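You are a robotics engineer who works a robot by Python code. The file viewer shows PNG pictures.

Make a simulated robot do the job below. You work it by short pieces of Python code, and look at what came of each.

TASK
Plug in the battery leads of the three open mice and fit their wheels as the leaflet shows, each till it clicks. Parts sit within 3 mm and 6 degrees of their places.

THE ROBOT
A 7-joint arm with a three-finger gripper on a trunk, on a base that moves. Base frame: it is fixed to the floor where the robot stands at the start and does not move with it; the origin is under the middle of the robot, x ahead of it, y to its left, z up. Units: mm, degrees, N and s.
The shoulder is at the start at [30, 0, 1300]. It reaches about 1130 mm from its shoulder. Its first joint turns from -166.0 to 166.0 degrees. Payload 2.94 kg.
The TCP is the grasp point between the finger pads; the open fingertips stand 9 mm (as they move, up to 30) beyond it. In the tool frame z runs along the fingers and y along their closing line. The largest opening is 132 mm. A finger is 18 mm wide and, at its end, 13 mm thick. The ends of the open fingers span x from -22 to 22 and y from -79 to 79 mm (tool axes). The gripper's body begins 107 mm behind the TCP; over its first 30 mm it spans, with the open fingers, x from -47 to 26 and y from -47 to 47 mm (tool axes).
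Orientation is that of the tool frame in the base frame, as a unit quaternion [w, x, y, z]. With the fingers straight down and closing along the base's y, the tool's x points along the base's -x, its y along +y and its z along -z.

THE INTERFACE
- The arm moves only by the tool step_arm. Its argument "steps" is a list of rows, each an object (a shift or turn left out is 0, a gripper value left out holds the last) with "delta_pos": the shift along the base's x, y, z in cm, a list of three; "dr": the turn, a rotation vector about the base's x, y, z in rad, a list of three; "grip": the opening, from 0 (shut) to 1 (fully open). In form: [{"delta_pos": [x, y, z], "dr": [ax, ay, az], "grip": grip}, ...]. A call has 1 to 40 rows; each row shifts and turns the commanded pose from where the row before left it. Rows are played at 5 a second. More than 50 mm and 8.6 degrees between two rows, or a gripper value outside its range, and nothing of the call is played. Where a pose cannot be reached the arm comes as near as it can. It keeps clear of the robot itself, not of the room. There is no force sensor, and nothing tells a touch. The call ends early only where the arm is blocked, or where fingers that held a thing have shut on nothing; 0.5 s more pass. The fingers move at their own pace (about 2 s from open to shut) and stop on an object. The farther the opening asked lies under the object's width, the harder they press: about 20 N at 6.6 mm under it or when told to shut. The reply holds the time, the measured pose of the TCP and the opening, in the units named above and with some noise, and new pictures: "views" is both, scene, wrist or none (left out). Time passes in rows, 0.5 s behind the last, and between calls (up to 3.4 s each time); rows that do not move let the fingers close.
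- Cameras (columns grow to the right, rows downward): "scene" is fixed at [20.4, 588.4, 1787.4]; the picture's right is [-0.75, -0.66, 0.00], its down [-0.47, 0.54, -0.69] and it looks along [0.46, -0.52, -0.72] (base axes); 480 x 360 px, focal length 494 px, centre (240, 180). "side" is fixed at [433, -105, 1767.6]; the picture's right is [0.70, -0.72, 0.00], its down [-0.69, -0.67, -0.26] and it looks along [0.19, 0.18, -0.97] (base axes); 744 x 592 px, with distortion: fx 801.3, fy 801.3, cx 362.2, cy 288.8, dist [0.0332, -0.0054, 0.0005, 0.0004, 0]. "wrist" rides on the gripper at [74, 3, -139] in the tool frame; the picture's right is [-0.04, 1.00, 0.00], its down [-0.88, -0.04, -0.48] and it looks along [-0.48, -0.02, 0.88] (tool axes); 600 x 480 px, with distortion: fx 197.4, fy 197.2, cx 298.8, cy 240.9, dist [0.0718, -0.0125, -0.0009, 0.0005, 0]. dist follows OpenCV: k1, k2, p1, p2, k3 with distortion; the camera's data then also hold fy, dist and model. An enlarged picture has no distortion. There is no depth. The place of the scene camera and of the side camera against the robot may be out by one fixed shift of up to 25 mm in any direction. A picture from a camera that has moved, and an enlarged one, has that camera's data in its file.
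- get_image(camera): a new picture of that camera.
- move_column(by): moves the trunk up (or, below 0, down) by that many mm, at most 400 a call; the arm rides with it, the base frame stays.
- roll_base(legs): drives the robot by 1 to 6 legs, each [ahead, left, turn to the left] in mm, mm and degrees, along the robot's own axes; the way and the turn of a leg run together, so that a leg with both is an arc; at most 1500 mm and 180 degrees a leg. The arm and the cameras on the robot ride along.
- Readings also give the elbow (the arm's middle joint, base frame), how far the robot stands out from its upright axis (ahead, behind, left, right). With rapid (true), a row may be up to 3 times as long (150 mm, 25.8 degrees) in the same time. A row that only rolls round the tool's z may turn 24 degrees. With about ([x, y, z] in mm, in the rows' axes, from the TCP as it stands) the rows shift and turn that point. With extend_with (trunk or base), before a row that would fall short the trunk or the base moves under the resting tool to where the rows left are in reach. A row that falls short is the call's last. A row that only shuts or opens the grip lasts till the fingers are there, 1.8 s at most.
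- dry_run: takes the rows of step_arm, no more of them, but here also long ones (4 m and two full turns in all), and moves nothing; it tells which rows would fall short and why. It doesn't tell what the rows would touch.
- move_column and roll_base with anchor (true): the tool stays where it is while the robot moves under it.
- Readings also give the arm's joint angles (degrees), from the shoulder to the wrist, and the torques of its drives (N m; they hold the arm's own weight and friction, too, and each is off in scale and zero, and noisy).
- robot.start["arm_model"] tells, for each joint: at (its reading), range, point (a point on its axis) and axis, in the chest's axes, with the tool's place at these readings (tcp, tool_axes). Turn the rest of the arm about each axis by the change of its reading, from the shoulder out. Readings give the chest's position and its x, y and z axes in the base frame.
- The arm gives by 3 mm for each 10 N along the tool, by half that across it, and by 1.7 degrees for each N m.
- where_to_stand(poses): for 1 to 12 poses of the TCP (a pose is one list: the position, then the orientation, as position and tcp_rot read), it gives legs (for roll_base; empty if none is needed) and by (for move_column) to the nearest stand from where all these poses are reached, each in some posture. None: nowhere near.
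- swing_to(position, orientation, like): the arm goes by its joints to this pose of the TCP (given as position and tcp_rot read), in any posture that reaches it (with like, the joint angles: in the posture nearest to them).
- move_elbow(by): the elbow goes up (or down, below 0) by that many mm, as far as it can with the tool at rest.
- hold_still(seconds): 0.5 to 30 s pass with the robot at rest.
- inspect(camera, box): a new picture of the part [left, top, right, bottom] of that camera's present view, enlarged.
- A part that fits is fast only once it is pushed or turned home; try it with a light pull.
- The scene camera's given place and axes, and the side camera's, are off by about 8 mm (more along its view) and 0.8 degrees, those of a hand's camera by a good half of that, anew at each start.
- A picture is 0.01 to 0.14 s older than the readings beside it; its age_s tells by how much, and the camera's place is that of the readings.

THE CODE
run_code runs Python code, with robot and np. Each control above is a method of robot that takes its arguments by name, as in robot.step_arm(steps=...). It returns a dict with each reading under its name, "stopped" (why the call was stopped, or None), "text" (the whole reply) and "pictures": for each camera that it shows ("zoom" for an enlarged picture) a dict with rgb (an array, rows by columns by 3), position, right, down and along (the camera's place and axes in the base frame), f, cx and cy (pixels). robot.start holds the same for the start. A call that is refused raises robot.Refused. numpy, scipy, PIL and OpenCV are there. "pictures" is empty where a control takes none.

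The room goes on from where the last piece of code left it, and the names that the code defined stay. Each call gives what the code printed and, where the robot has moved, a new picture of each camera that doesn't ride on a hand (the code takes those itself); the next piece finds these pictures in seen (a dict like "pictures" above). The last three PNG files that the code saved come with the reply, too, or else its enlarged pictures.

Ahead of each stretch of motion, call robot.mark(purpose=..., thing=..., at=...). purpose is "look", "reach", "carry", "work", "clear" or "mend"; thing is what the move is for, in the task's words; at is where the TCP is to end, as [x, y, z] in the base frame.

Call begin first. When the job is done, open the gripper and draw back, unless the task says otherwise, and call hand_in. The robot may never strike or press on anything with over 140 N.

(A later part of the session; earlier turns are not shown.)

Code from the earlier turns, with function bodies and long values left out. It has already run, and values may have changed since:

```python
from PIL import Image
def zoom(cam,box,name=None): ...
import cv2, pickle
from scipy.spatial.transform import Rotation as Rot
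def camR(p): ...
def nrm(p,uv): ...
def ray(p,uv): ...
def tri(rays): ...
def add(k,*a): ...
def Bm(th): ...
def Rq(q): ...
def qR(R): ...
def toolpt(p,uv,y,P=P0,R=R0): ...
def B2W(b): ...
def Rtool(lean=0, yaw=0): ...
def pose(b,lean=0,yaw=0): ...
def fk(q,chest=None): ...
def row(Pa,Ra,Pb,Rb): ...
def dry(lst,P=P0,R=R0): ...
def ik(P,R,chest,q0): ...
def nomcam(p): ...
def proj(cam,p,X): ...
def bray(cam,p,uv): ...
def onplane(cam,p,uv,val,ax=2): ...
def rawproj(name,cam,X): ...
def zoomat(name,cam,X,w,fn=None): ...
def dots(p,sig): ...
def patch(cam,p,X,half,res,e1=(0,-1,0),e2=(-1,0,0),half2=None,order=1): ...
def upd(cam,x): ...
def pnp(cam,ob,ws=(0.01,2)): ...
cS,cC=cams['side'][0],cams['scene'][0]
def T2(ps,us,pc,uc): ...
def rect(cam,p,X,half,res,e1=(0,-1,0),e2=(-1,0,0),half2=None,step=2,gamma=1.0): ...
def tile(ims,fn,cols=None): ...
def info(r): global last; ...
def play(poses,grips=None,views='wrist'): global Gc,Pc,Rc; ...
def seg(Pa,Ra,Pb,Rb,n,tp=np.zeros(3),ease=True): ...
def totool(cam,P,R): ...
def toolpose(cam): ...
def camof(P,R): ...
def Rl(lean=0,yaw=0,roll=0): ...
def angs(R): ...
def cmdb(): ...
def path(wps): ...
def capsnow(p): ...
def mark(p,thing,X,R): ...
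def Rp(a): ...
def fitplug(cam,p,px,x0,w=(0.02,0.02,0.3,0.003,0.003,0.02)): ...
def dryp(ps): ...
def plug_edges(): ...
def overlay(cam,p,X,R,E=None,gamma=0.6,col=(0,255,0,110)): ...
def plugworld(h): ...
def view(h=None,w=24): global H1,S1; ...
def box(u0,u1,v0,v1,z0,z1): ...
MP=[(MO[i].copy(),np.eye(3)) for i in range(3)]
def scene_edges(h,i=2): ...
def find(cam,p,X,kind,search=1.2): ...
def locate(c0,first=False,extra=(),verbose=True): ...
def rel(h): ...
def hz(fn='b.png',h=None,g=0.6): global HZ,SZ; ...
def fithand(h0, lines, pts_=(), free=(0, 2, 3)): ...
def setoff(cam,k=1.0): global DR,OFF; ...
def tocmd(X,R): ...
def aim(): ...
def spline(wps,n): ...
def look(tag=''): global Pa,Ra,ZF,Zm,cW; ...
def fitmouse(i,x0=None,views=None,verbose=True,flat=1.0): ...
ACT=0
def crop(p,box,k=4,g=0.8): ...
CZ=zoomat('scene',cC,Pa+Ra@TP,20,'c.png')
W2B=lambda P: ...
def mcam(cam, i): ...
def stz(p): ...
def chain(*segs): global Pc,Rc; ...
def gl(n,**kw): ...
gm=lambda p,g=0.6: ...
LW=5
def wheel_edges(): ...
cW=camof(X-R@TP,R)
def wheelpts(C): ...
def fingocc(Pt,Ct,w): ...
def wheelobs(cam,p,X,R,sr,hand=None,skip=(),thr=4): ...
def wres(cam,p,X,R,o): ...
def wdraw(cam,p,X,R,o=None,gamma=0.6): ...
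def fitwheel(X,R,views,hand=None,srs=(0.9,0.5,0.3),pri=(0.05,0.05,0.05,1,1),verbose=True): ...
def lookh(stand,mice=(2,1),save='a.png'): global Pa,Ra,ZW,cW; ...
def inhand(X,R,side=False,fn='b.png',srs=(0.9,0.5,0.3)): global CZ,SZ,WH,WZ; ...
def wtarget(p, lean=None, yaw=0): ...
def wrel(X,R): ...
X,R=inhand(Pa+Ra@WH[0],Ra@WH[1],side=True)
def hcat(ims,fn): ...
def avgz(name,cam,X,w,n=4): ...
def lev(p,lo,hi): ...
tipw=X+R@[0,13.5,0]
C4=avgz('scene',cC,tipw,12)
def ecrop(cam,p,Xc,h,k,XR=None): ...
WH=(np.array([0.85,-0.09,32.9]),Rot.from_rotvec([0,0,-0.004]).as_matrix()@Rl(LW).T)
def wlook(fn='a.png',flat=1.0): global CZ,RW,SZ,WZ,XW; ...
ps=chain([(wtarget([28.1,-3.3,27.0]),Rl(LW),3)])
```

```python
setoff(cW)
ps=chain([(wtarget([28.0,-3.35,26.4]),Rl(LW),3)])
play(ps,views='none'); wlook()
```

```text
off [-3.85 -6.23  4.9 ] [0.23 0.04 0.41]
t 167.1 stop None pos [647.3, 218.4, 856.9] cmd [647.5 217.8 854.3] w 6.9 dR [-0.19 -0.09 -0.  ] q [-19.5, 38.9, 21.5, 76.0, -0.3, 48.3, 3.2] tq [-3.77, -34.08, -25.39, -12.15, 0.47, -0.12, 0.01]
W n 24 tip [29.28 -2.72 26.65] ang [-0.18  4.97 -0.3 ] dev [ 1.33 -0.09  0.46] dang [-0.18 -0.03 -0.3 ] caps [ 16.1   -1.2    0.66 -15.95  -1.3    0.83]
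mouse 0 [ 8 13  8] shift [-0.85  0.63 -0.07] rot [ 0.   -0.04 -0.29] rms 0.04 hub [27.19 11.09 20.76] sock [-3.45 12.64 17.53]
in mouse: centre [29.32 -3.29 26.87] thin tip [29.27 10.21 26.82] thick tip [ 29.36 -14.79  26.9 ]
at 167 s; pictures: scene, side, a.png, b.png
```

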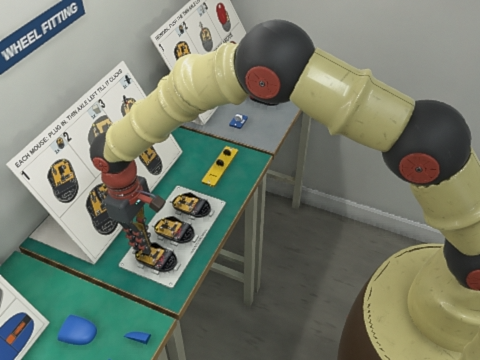

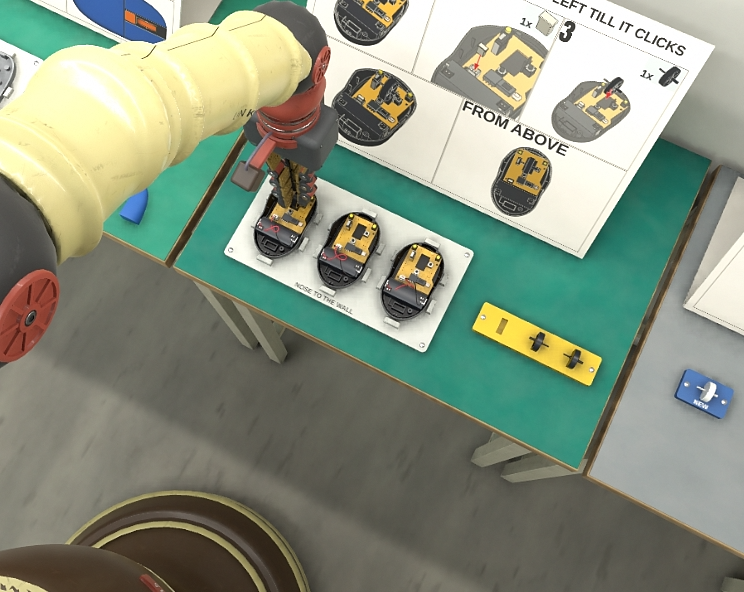

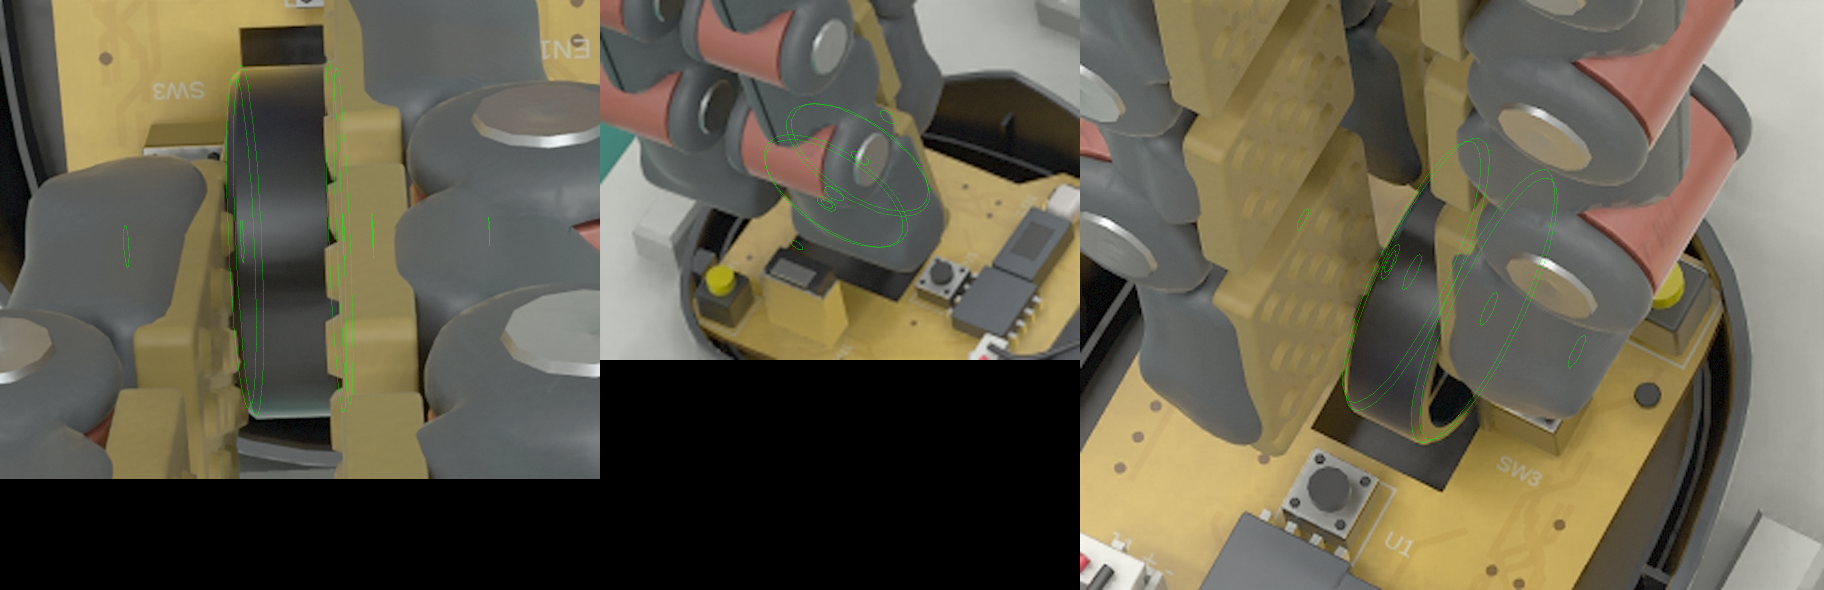

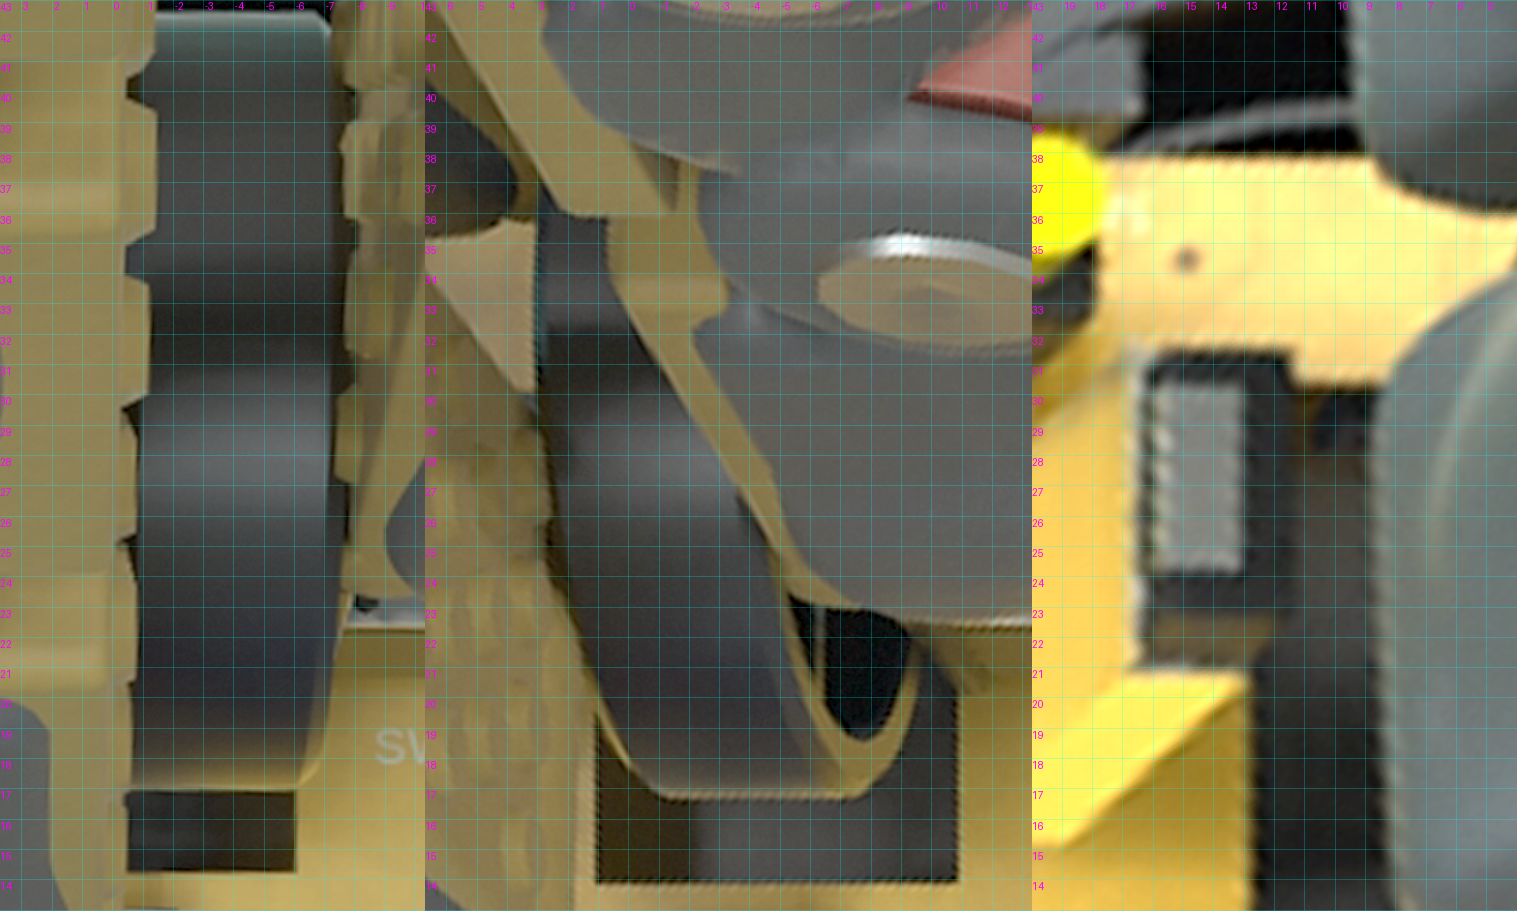

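```python
ps=chain([(wtarget([27.3,-3.35,24.6]),Rl(LW),4)])
play(ps,views='none'); wlook()
```

```text
t 168.2 stop None pos [647.0, 217.7, 854.2] cmd [646.9 217.4 852.4] w 6.9 dR [-0.29 -0.22  0.  ] q [-19.5, 39.0, 21.6, 76.0, -0.3, 48.0, 3.2] tq [-4.41, -34.42, -24.94, -11.96, 0.36, 0.04, 0.02]
W n 24 tip [28.1  -3.28 23.43] ang [-0.18  5.   -0.3 ] dev [ 0.84 -0.52 -0.95] dang [-0.18 -0.   -0.3 ] caps [ 16.15  -1.2    0.7  -15.95  -1.3    0.85]
mouse 0 [ 8 13  9] shift [-0.87  0.33 -0.05] rot [ 0.07 -0.03 -0.67] rms 0.044 hub [27.24 10.57 20.78] sock [-3.39 12.34 17.57]
in mouse: centre [28.19 -3.34 23.64] thin tip [28.04 10.16 23.58] thick tip [ 28.31 -14.84  23.69]
at 168 s; pictures: scene, side, a.png, b.png
```

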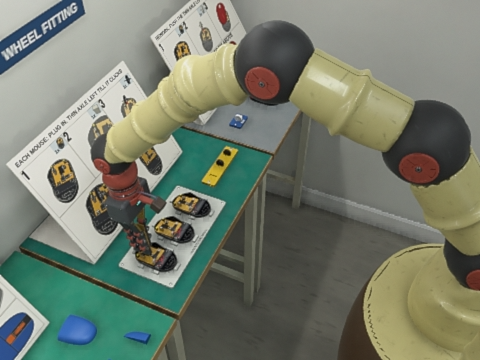

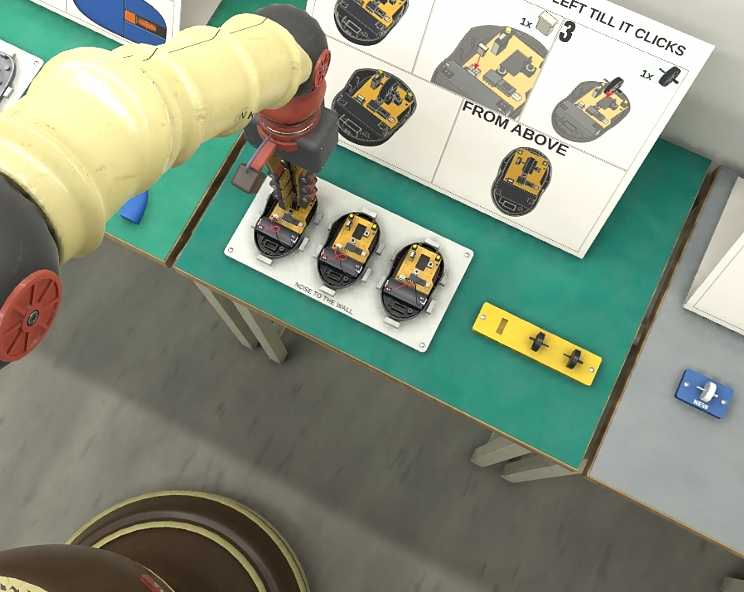

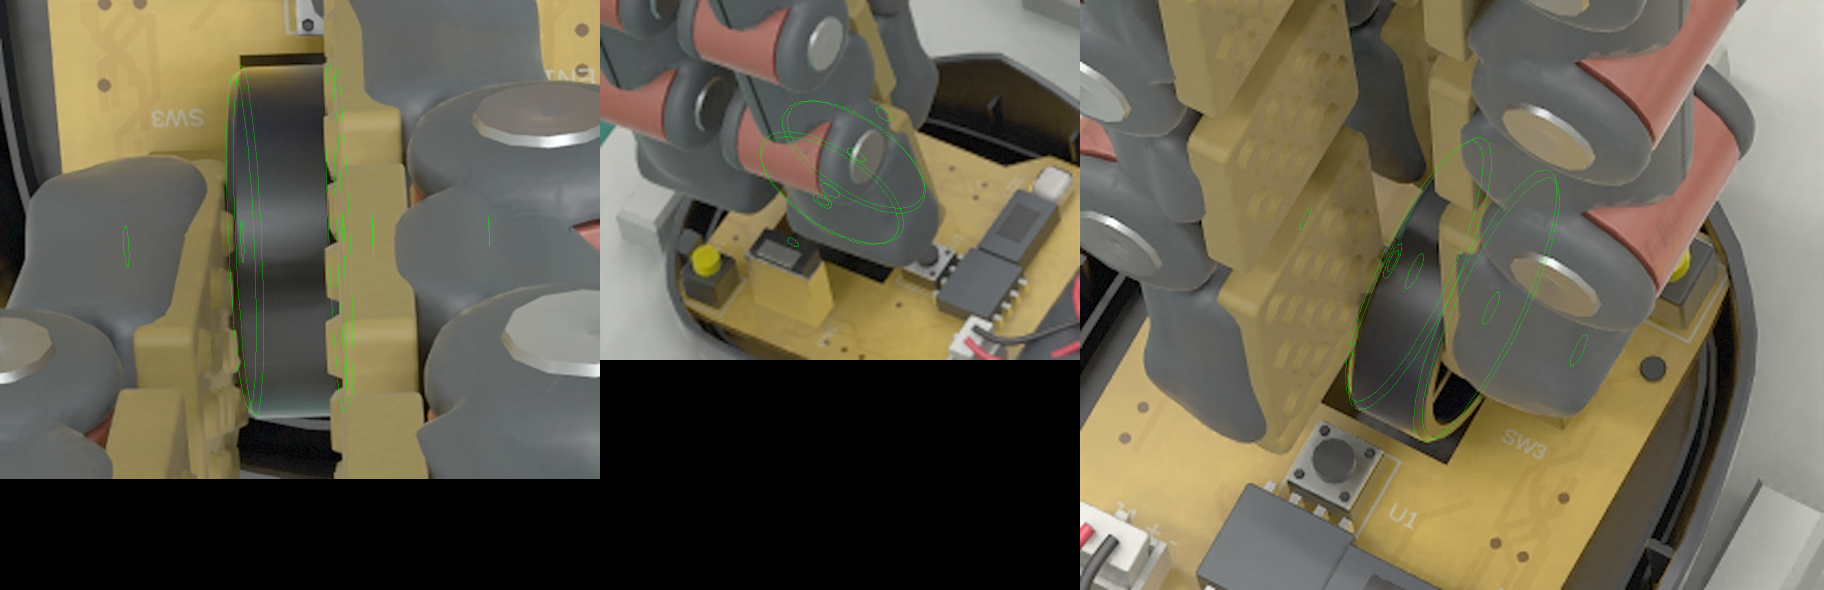

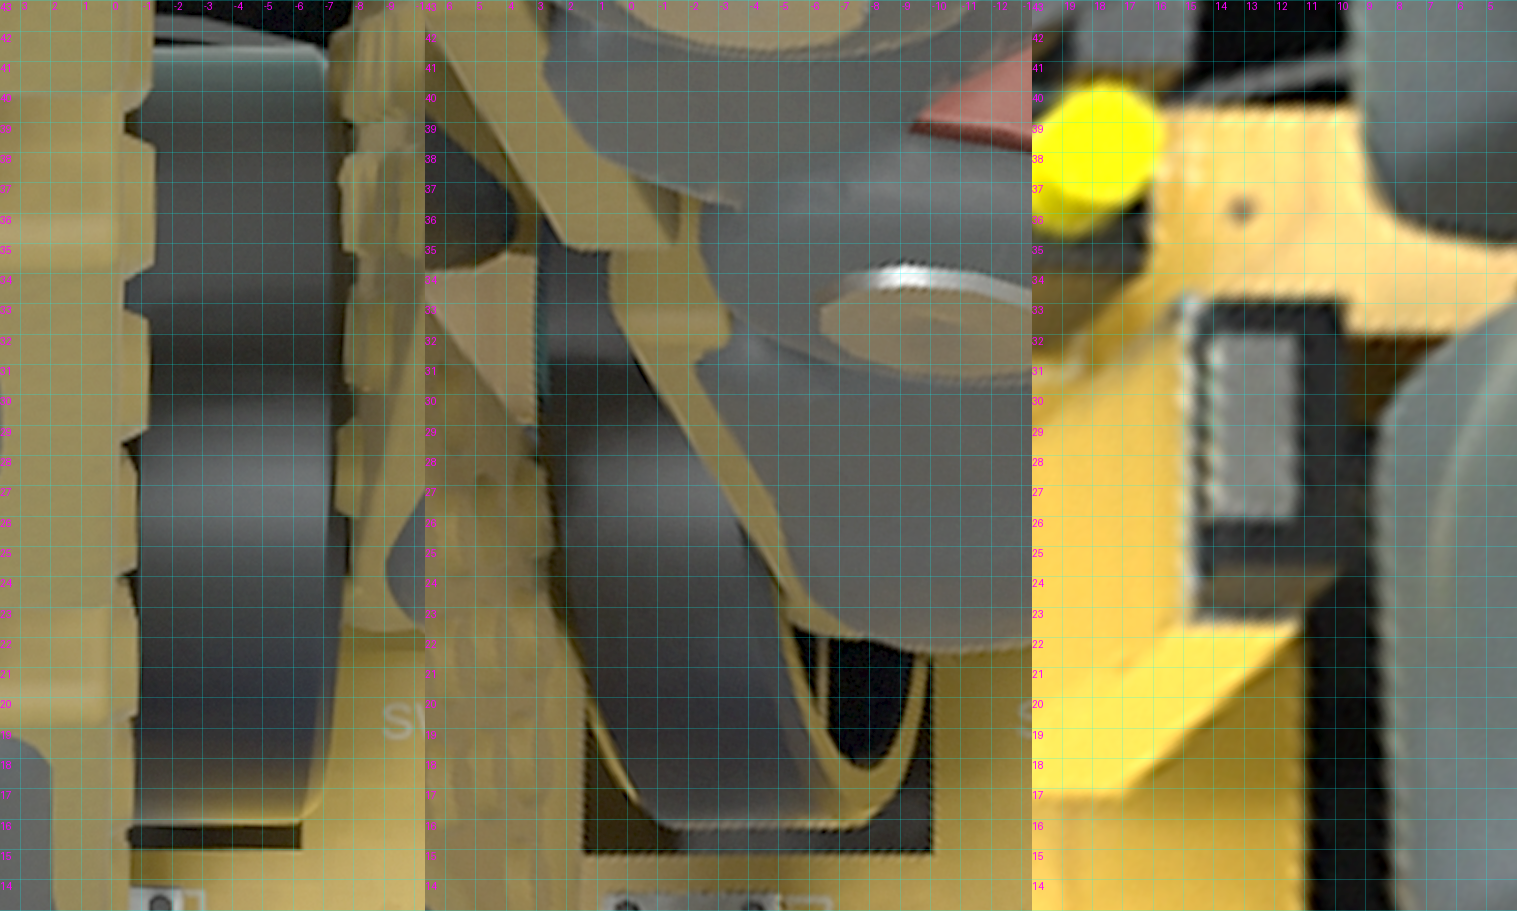

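```python
def nudge(d,n=3,g=None):
    X,_=aim(); ps=chain([(X+d,Rl(LW),n)]); play(ps,g,views='none')
nudge([0,0.15,-3.0],4); wlook()
```

```text
t 169.1 stop None pos [647.2, 217.3, 851.4] cmd [646.9 217.6 849.4] w 6.9 dR [-0.4  -0.23  0.01] q [-19.5, 39.1, 21.7, 75.9, -0.4, 47.8, 3.2] tq [-4.01, -34.57, -24.64, -11.44, 0.36, -0.04, 0.01]
W n 24 tip [28.23 -3.3  20.87] ang [-0.21  5.04 -0.3 ] dev [ 0.97 -0.69 -0.51] dang [-0.21  0.04 -0.3 ] caps [ 16.2   -1.2    0.69 -15.95  -1.3    0.85]
mouse 0 [ 8 13  8] shift [-0.78  0.31 -0.04] rot [ 0.04 -0.03 -0.68] rms 0.04 hub [27.33 10.56 20.78] sock [-3.3  12.33 17.57]
in mouse: centre [28.22 -3.35 21.07] thin tip [28.08 10.15 21.01] thick tip [ 28.35 -14.85  21.12]
at 169 s; pictures: scene, side, a.png, b.png
```

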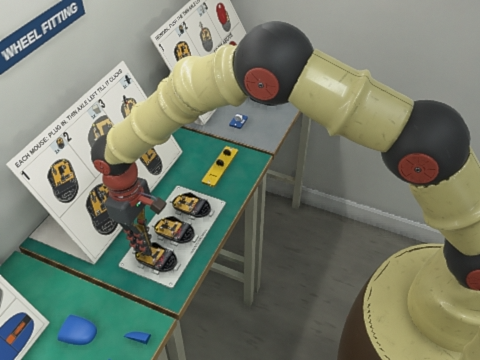

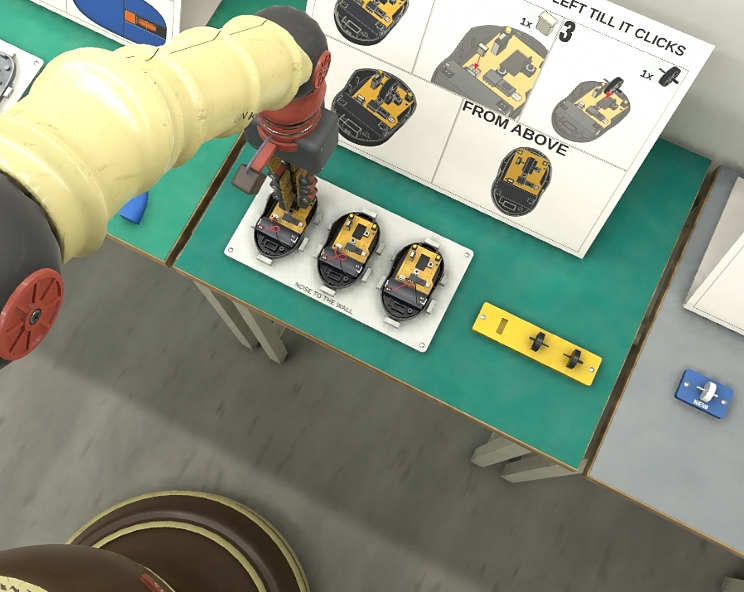

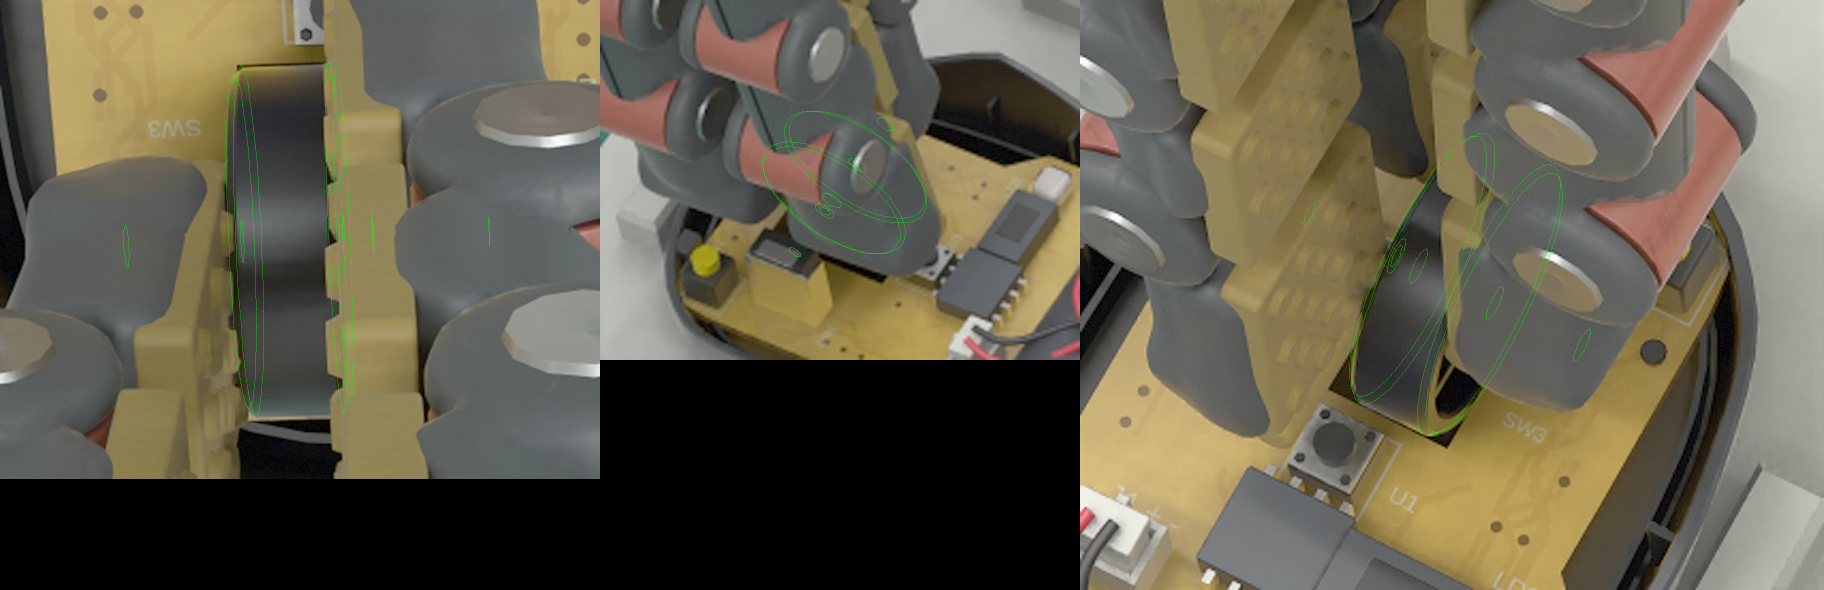

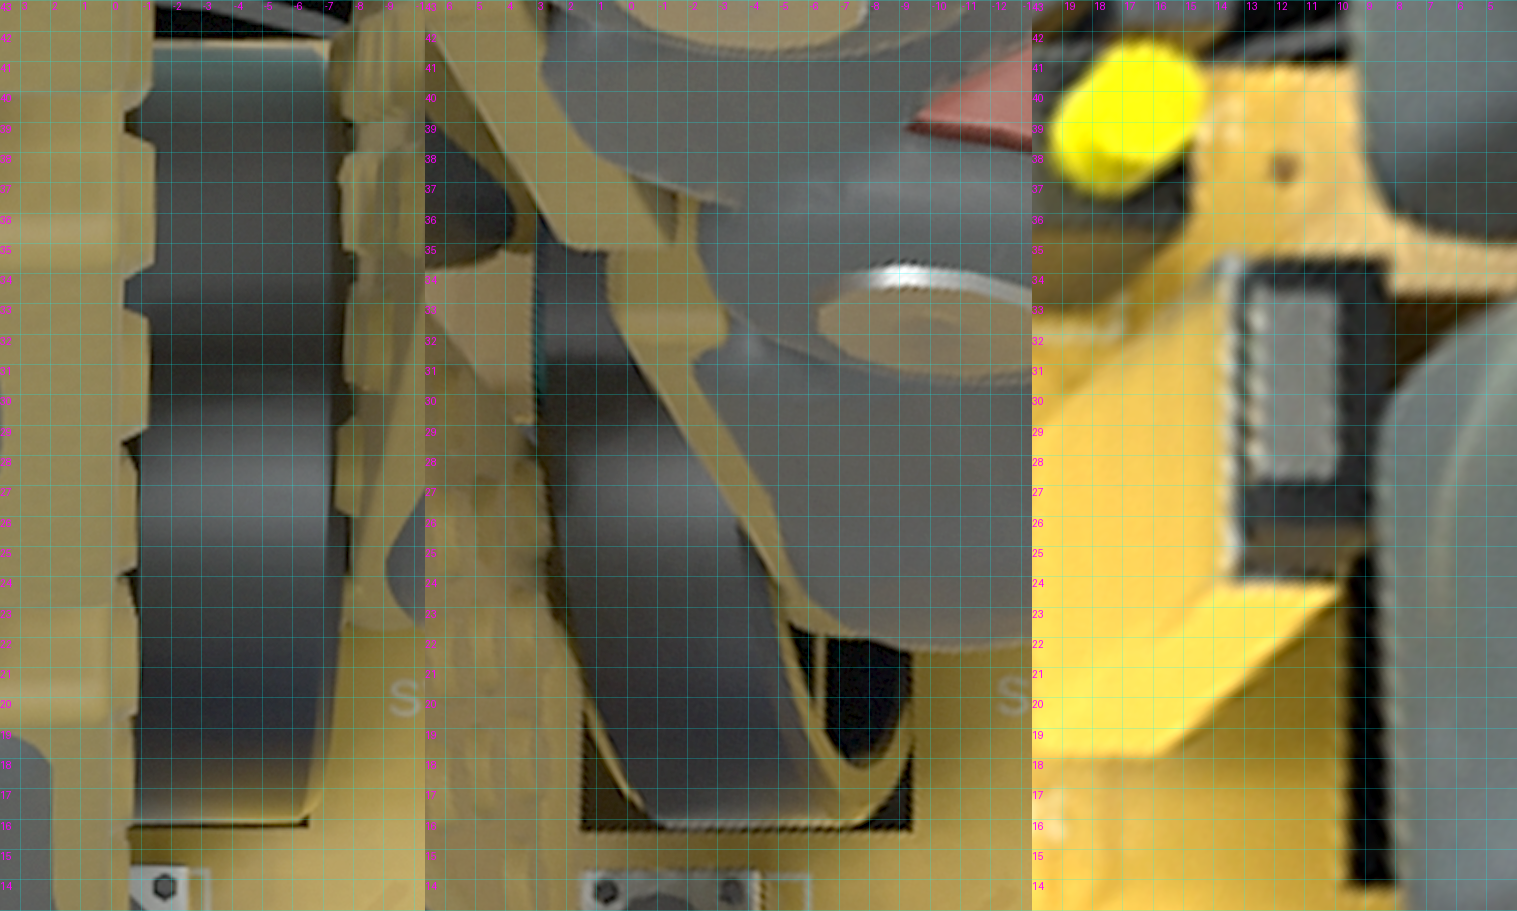

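```python
mark('work','wheel of the left mouse',wtarget([28.1,0.5,20.8]),Rl(LW))
nudge([0,2.0,-0.35],4); wlook()
```

```text
t 170.3 stop None pos [645.6, 220.2, 851.3] cmd [646.3 219.5 849.1] w 6.9 dR [-0.4  -0.23  0.01] q [-19.7, 39.1, 21.7, 75.9, -0.3, 47.8, 3.4] tq [-5.03, -34.31, -24.4, -11.21, 0.35, -0.13, 0.04]
W n 24 tip [28.14 -1.04 21.42] ang [-0.17  4.98 -0.3 ] dev [ 0.89 -0.42  0.39] dang [-0.17 -0.02 -0.3 ] caps [ 14.     0.65   0.6  -15.95  -1.3    0.85]
mouse 0 [ 8 13  9] shift [-0.69  0.76 -0.03] rot [ 0.03 -0.01 -0.34] rms 0.046 hub [27.37 11.18 20.78] sock [-3.27 12.77 17.58]
in mouse: centre [28.01 -1.7  21.62] thin tip [27.95 11.8  21.57] thick tip [ 28.07 -13.2   21.66]
at 170 s; pictures: scene, side, a.png, b.png
```

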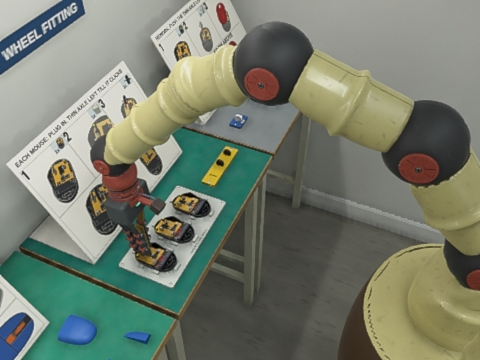

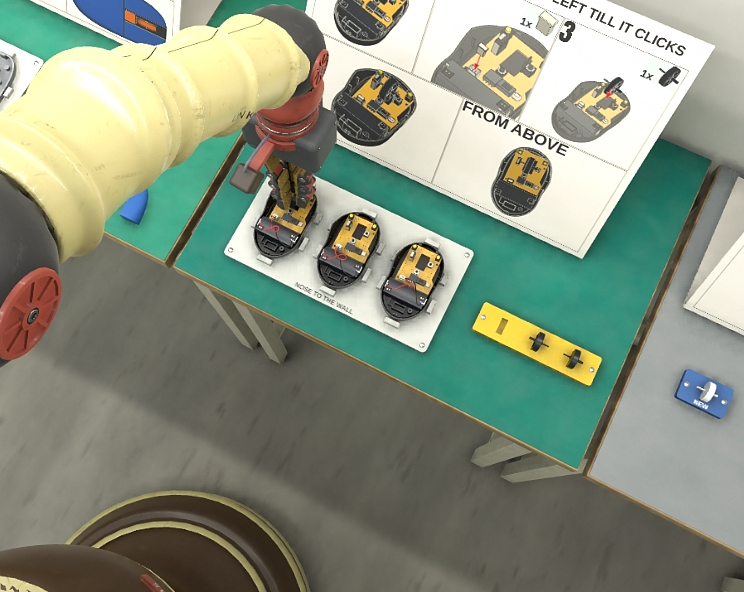

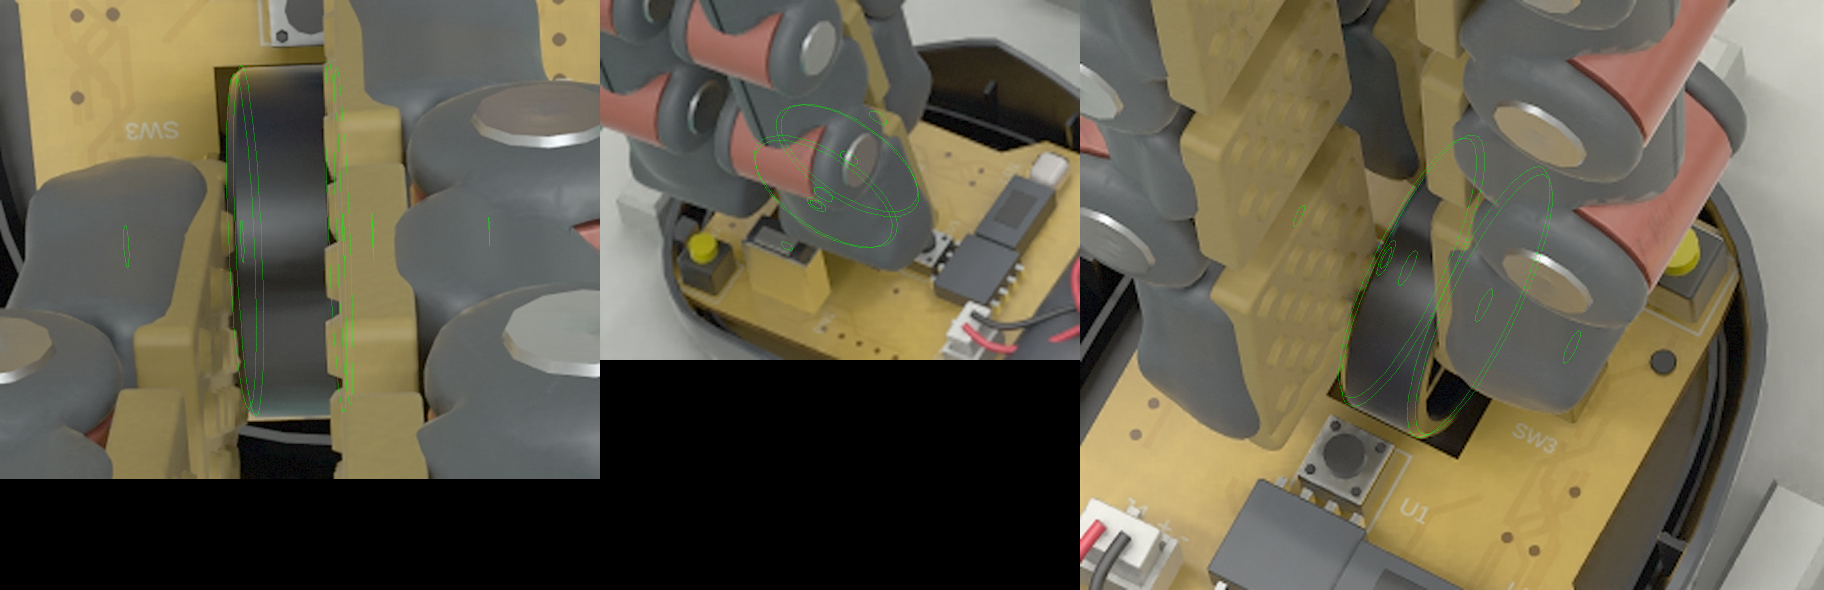

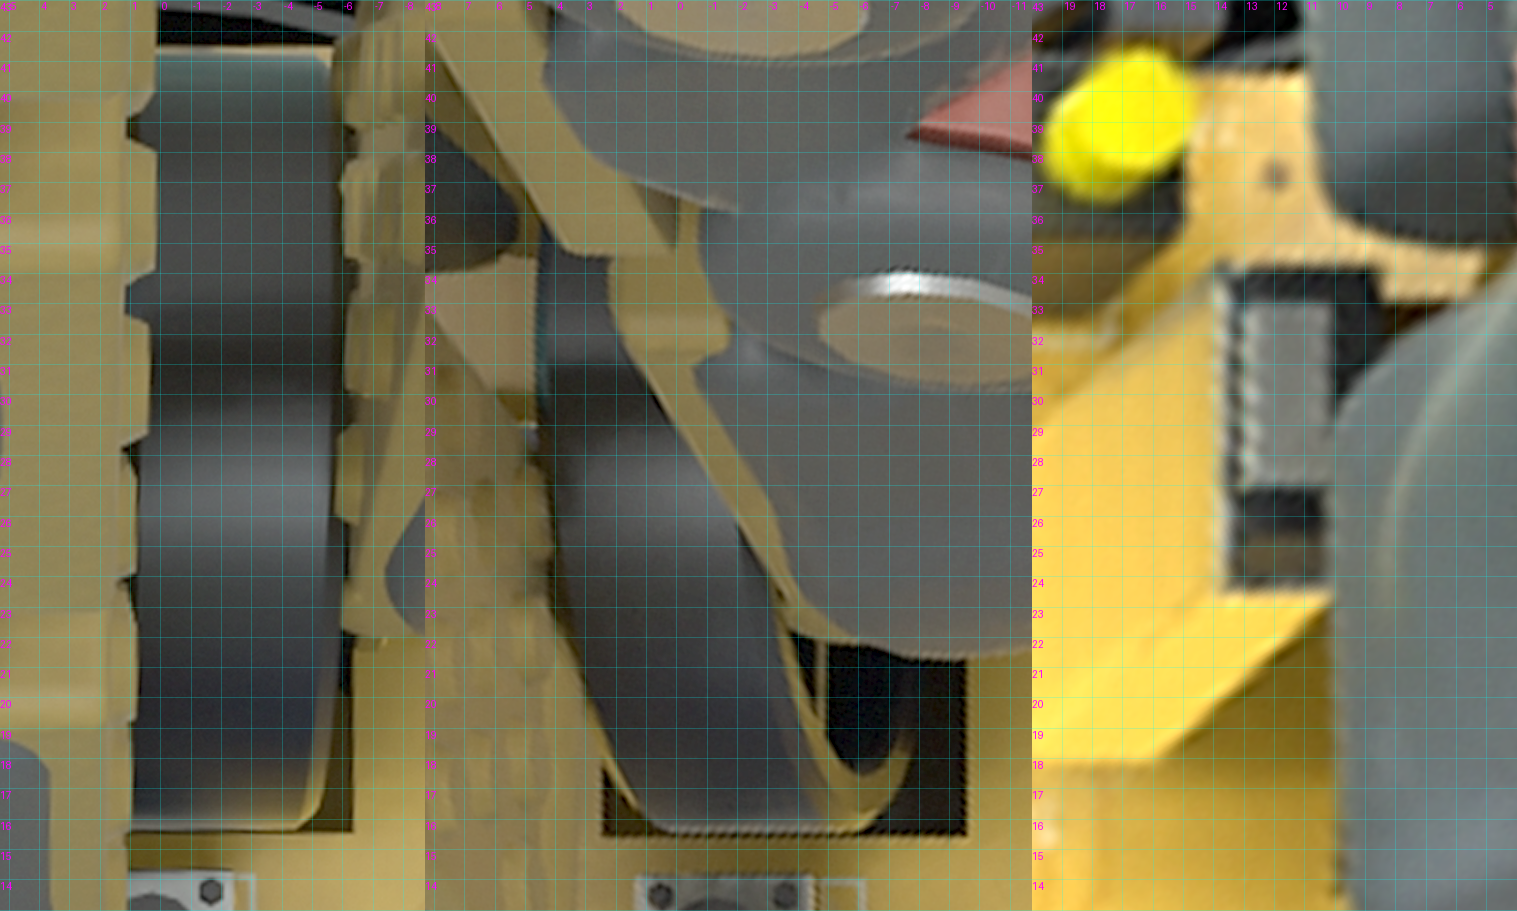

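```python
nudge([0,1.8,-0.7],4); wlook(flat=0.02)
```

```text
t 171.2 stop None pos [645.3, 221.2, 852.1] cmd [645.8 221.2 848.4] w 6.9 dR [-0.29 -0.22  0.  ] q [-19.8, 39.2, 21.7, 75.8, -0.4, 47.8, 3.5] tq [-5.17, -32.32, -23.82, -11.91, 0.66, -0.23, 0.06]
W n 24 tip [28.22 -0.27 21.24] ang [-0.21  5.   -0.29] dev [ 0.96 -1.45  0.91] dang [-0.21  0.   -0.29] caps [ 13.85   0.65   0.6  -15.95  -1.3    0.85]
mouse 0 [ 8 12  8] shift [-0.69  0.83 -0.04] rot [-0.04  0.07 -0.17] rms 0.06 hub [27.37 11.36 20.72] sock [-3.28 12.84 17.55]
in mouse: centre [28.04 -1.11 21.49] thin tip [28.02 12.39 21.45] thick tip [ 28.07 -12.61  21.52]
at 171 s; pictures: scene, side, a.png, b.png
```

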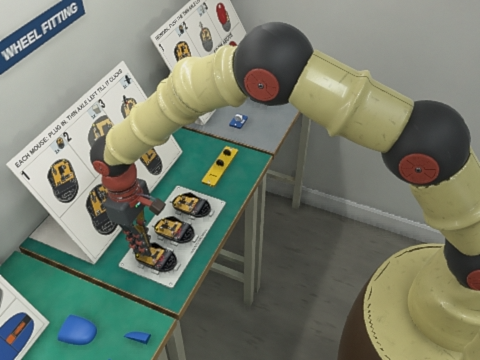

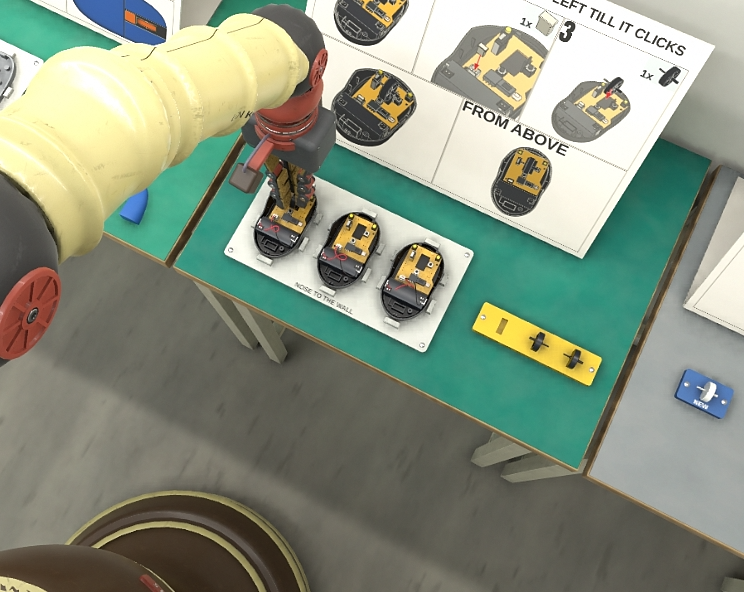

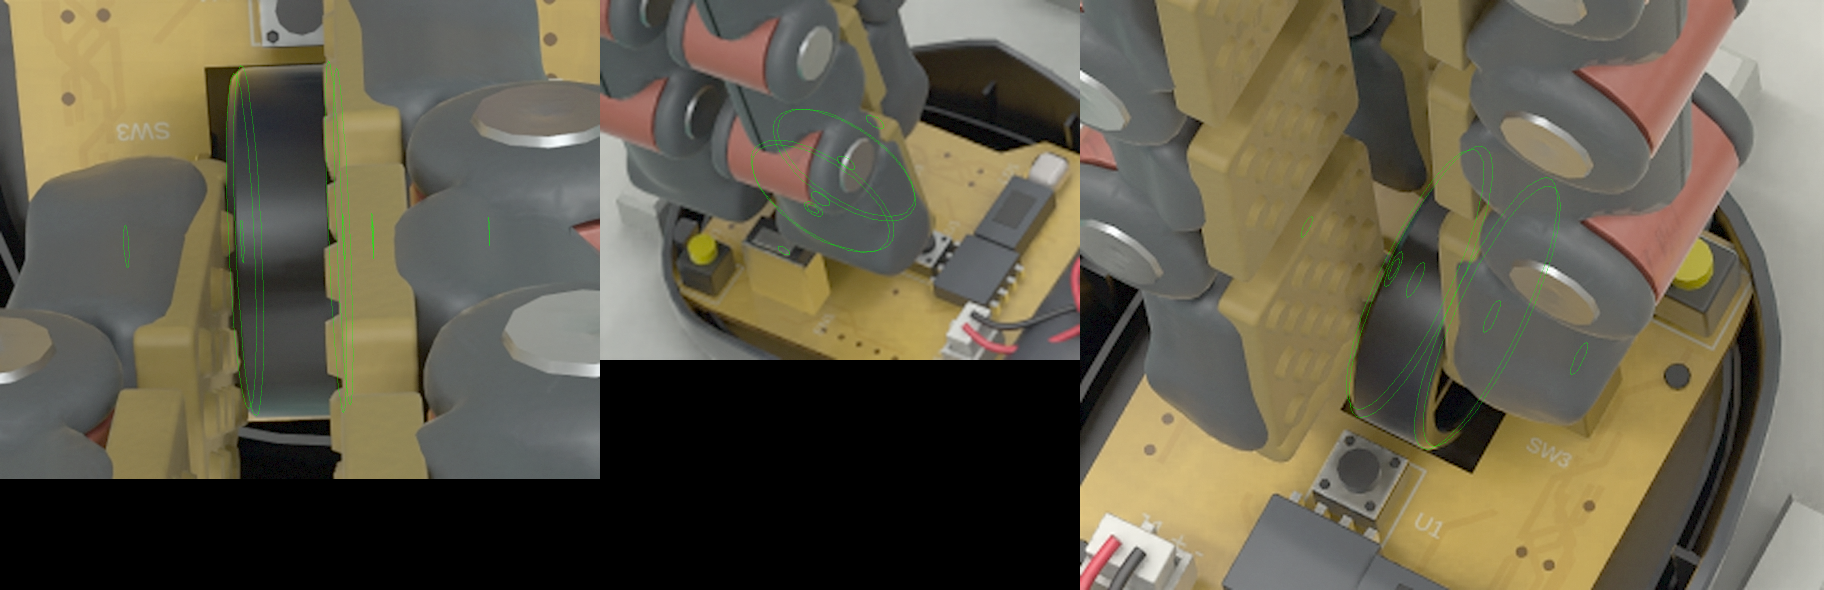

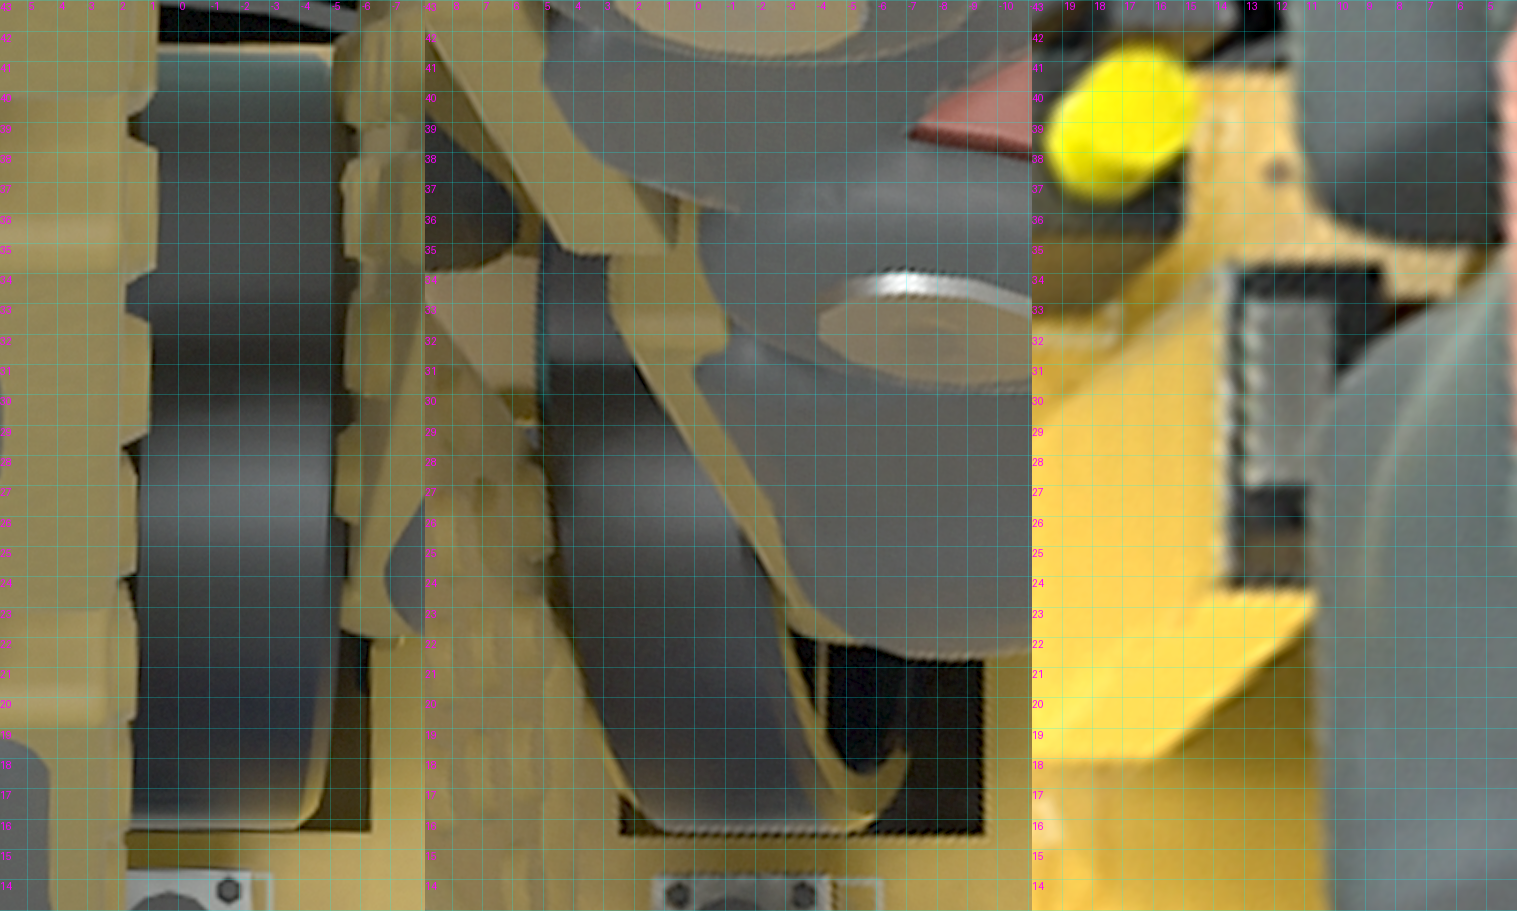

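```python
nudge([0,2.6,-1.0],4); wlook(flat=0.02)
```

```text
t 172.1 stop None pos [645.0, 223.2, 851.3] cmd [645.  223.7 847.4] w 6.9 dR [-0.4  -0.23  0.01] q [-20.1, 39.3, 21.7, 75.7, -0.6, 47.9, 3.8] tq [-7.84, -31.39, -23.25, -11.15, 1.48, -0.17, 0.11]
W n 25 tip [28.33  1.28 21.03] ang [-0.37  5.01 -0.24] dev [ 1.08 -2.51  1.7 ] dang [-0.37  0.01 -0.24] caps [ 13.2    0.7    0.57 -15.95  -1.3    0.83]
mouse 0 [ 8 12  6] shift [-0.4   0.69  0.11] rot [-0.49  0.09  0.29] rms 0.067 hub [27.57 11.61 20.77] sock [-3.09 12.82 17.61]
in mouse: centre [27.87  0.18 21.15] thin tip [27.94 13.68 21.18] thick tip [ 27.81 -11.32  21.13]
at 172 s; pictures: scene, side, a.png, b.png
```

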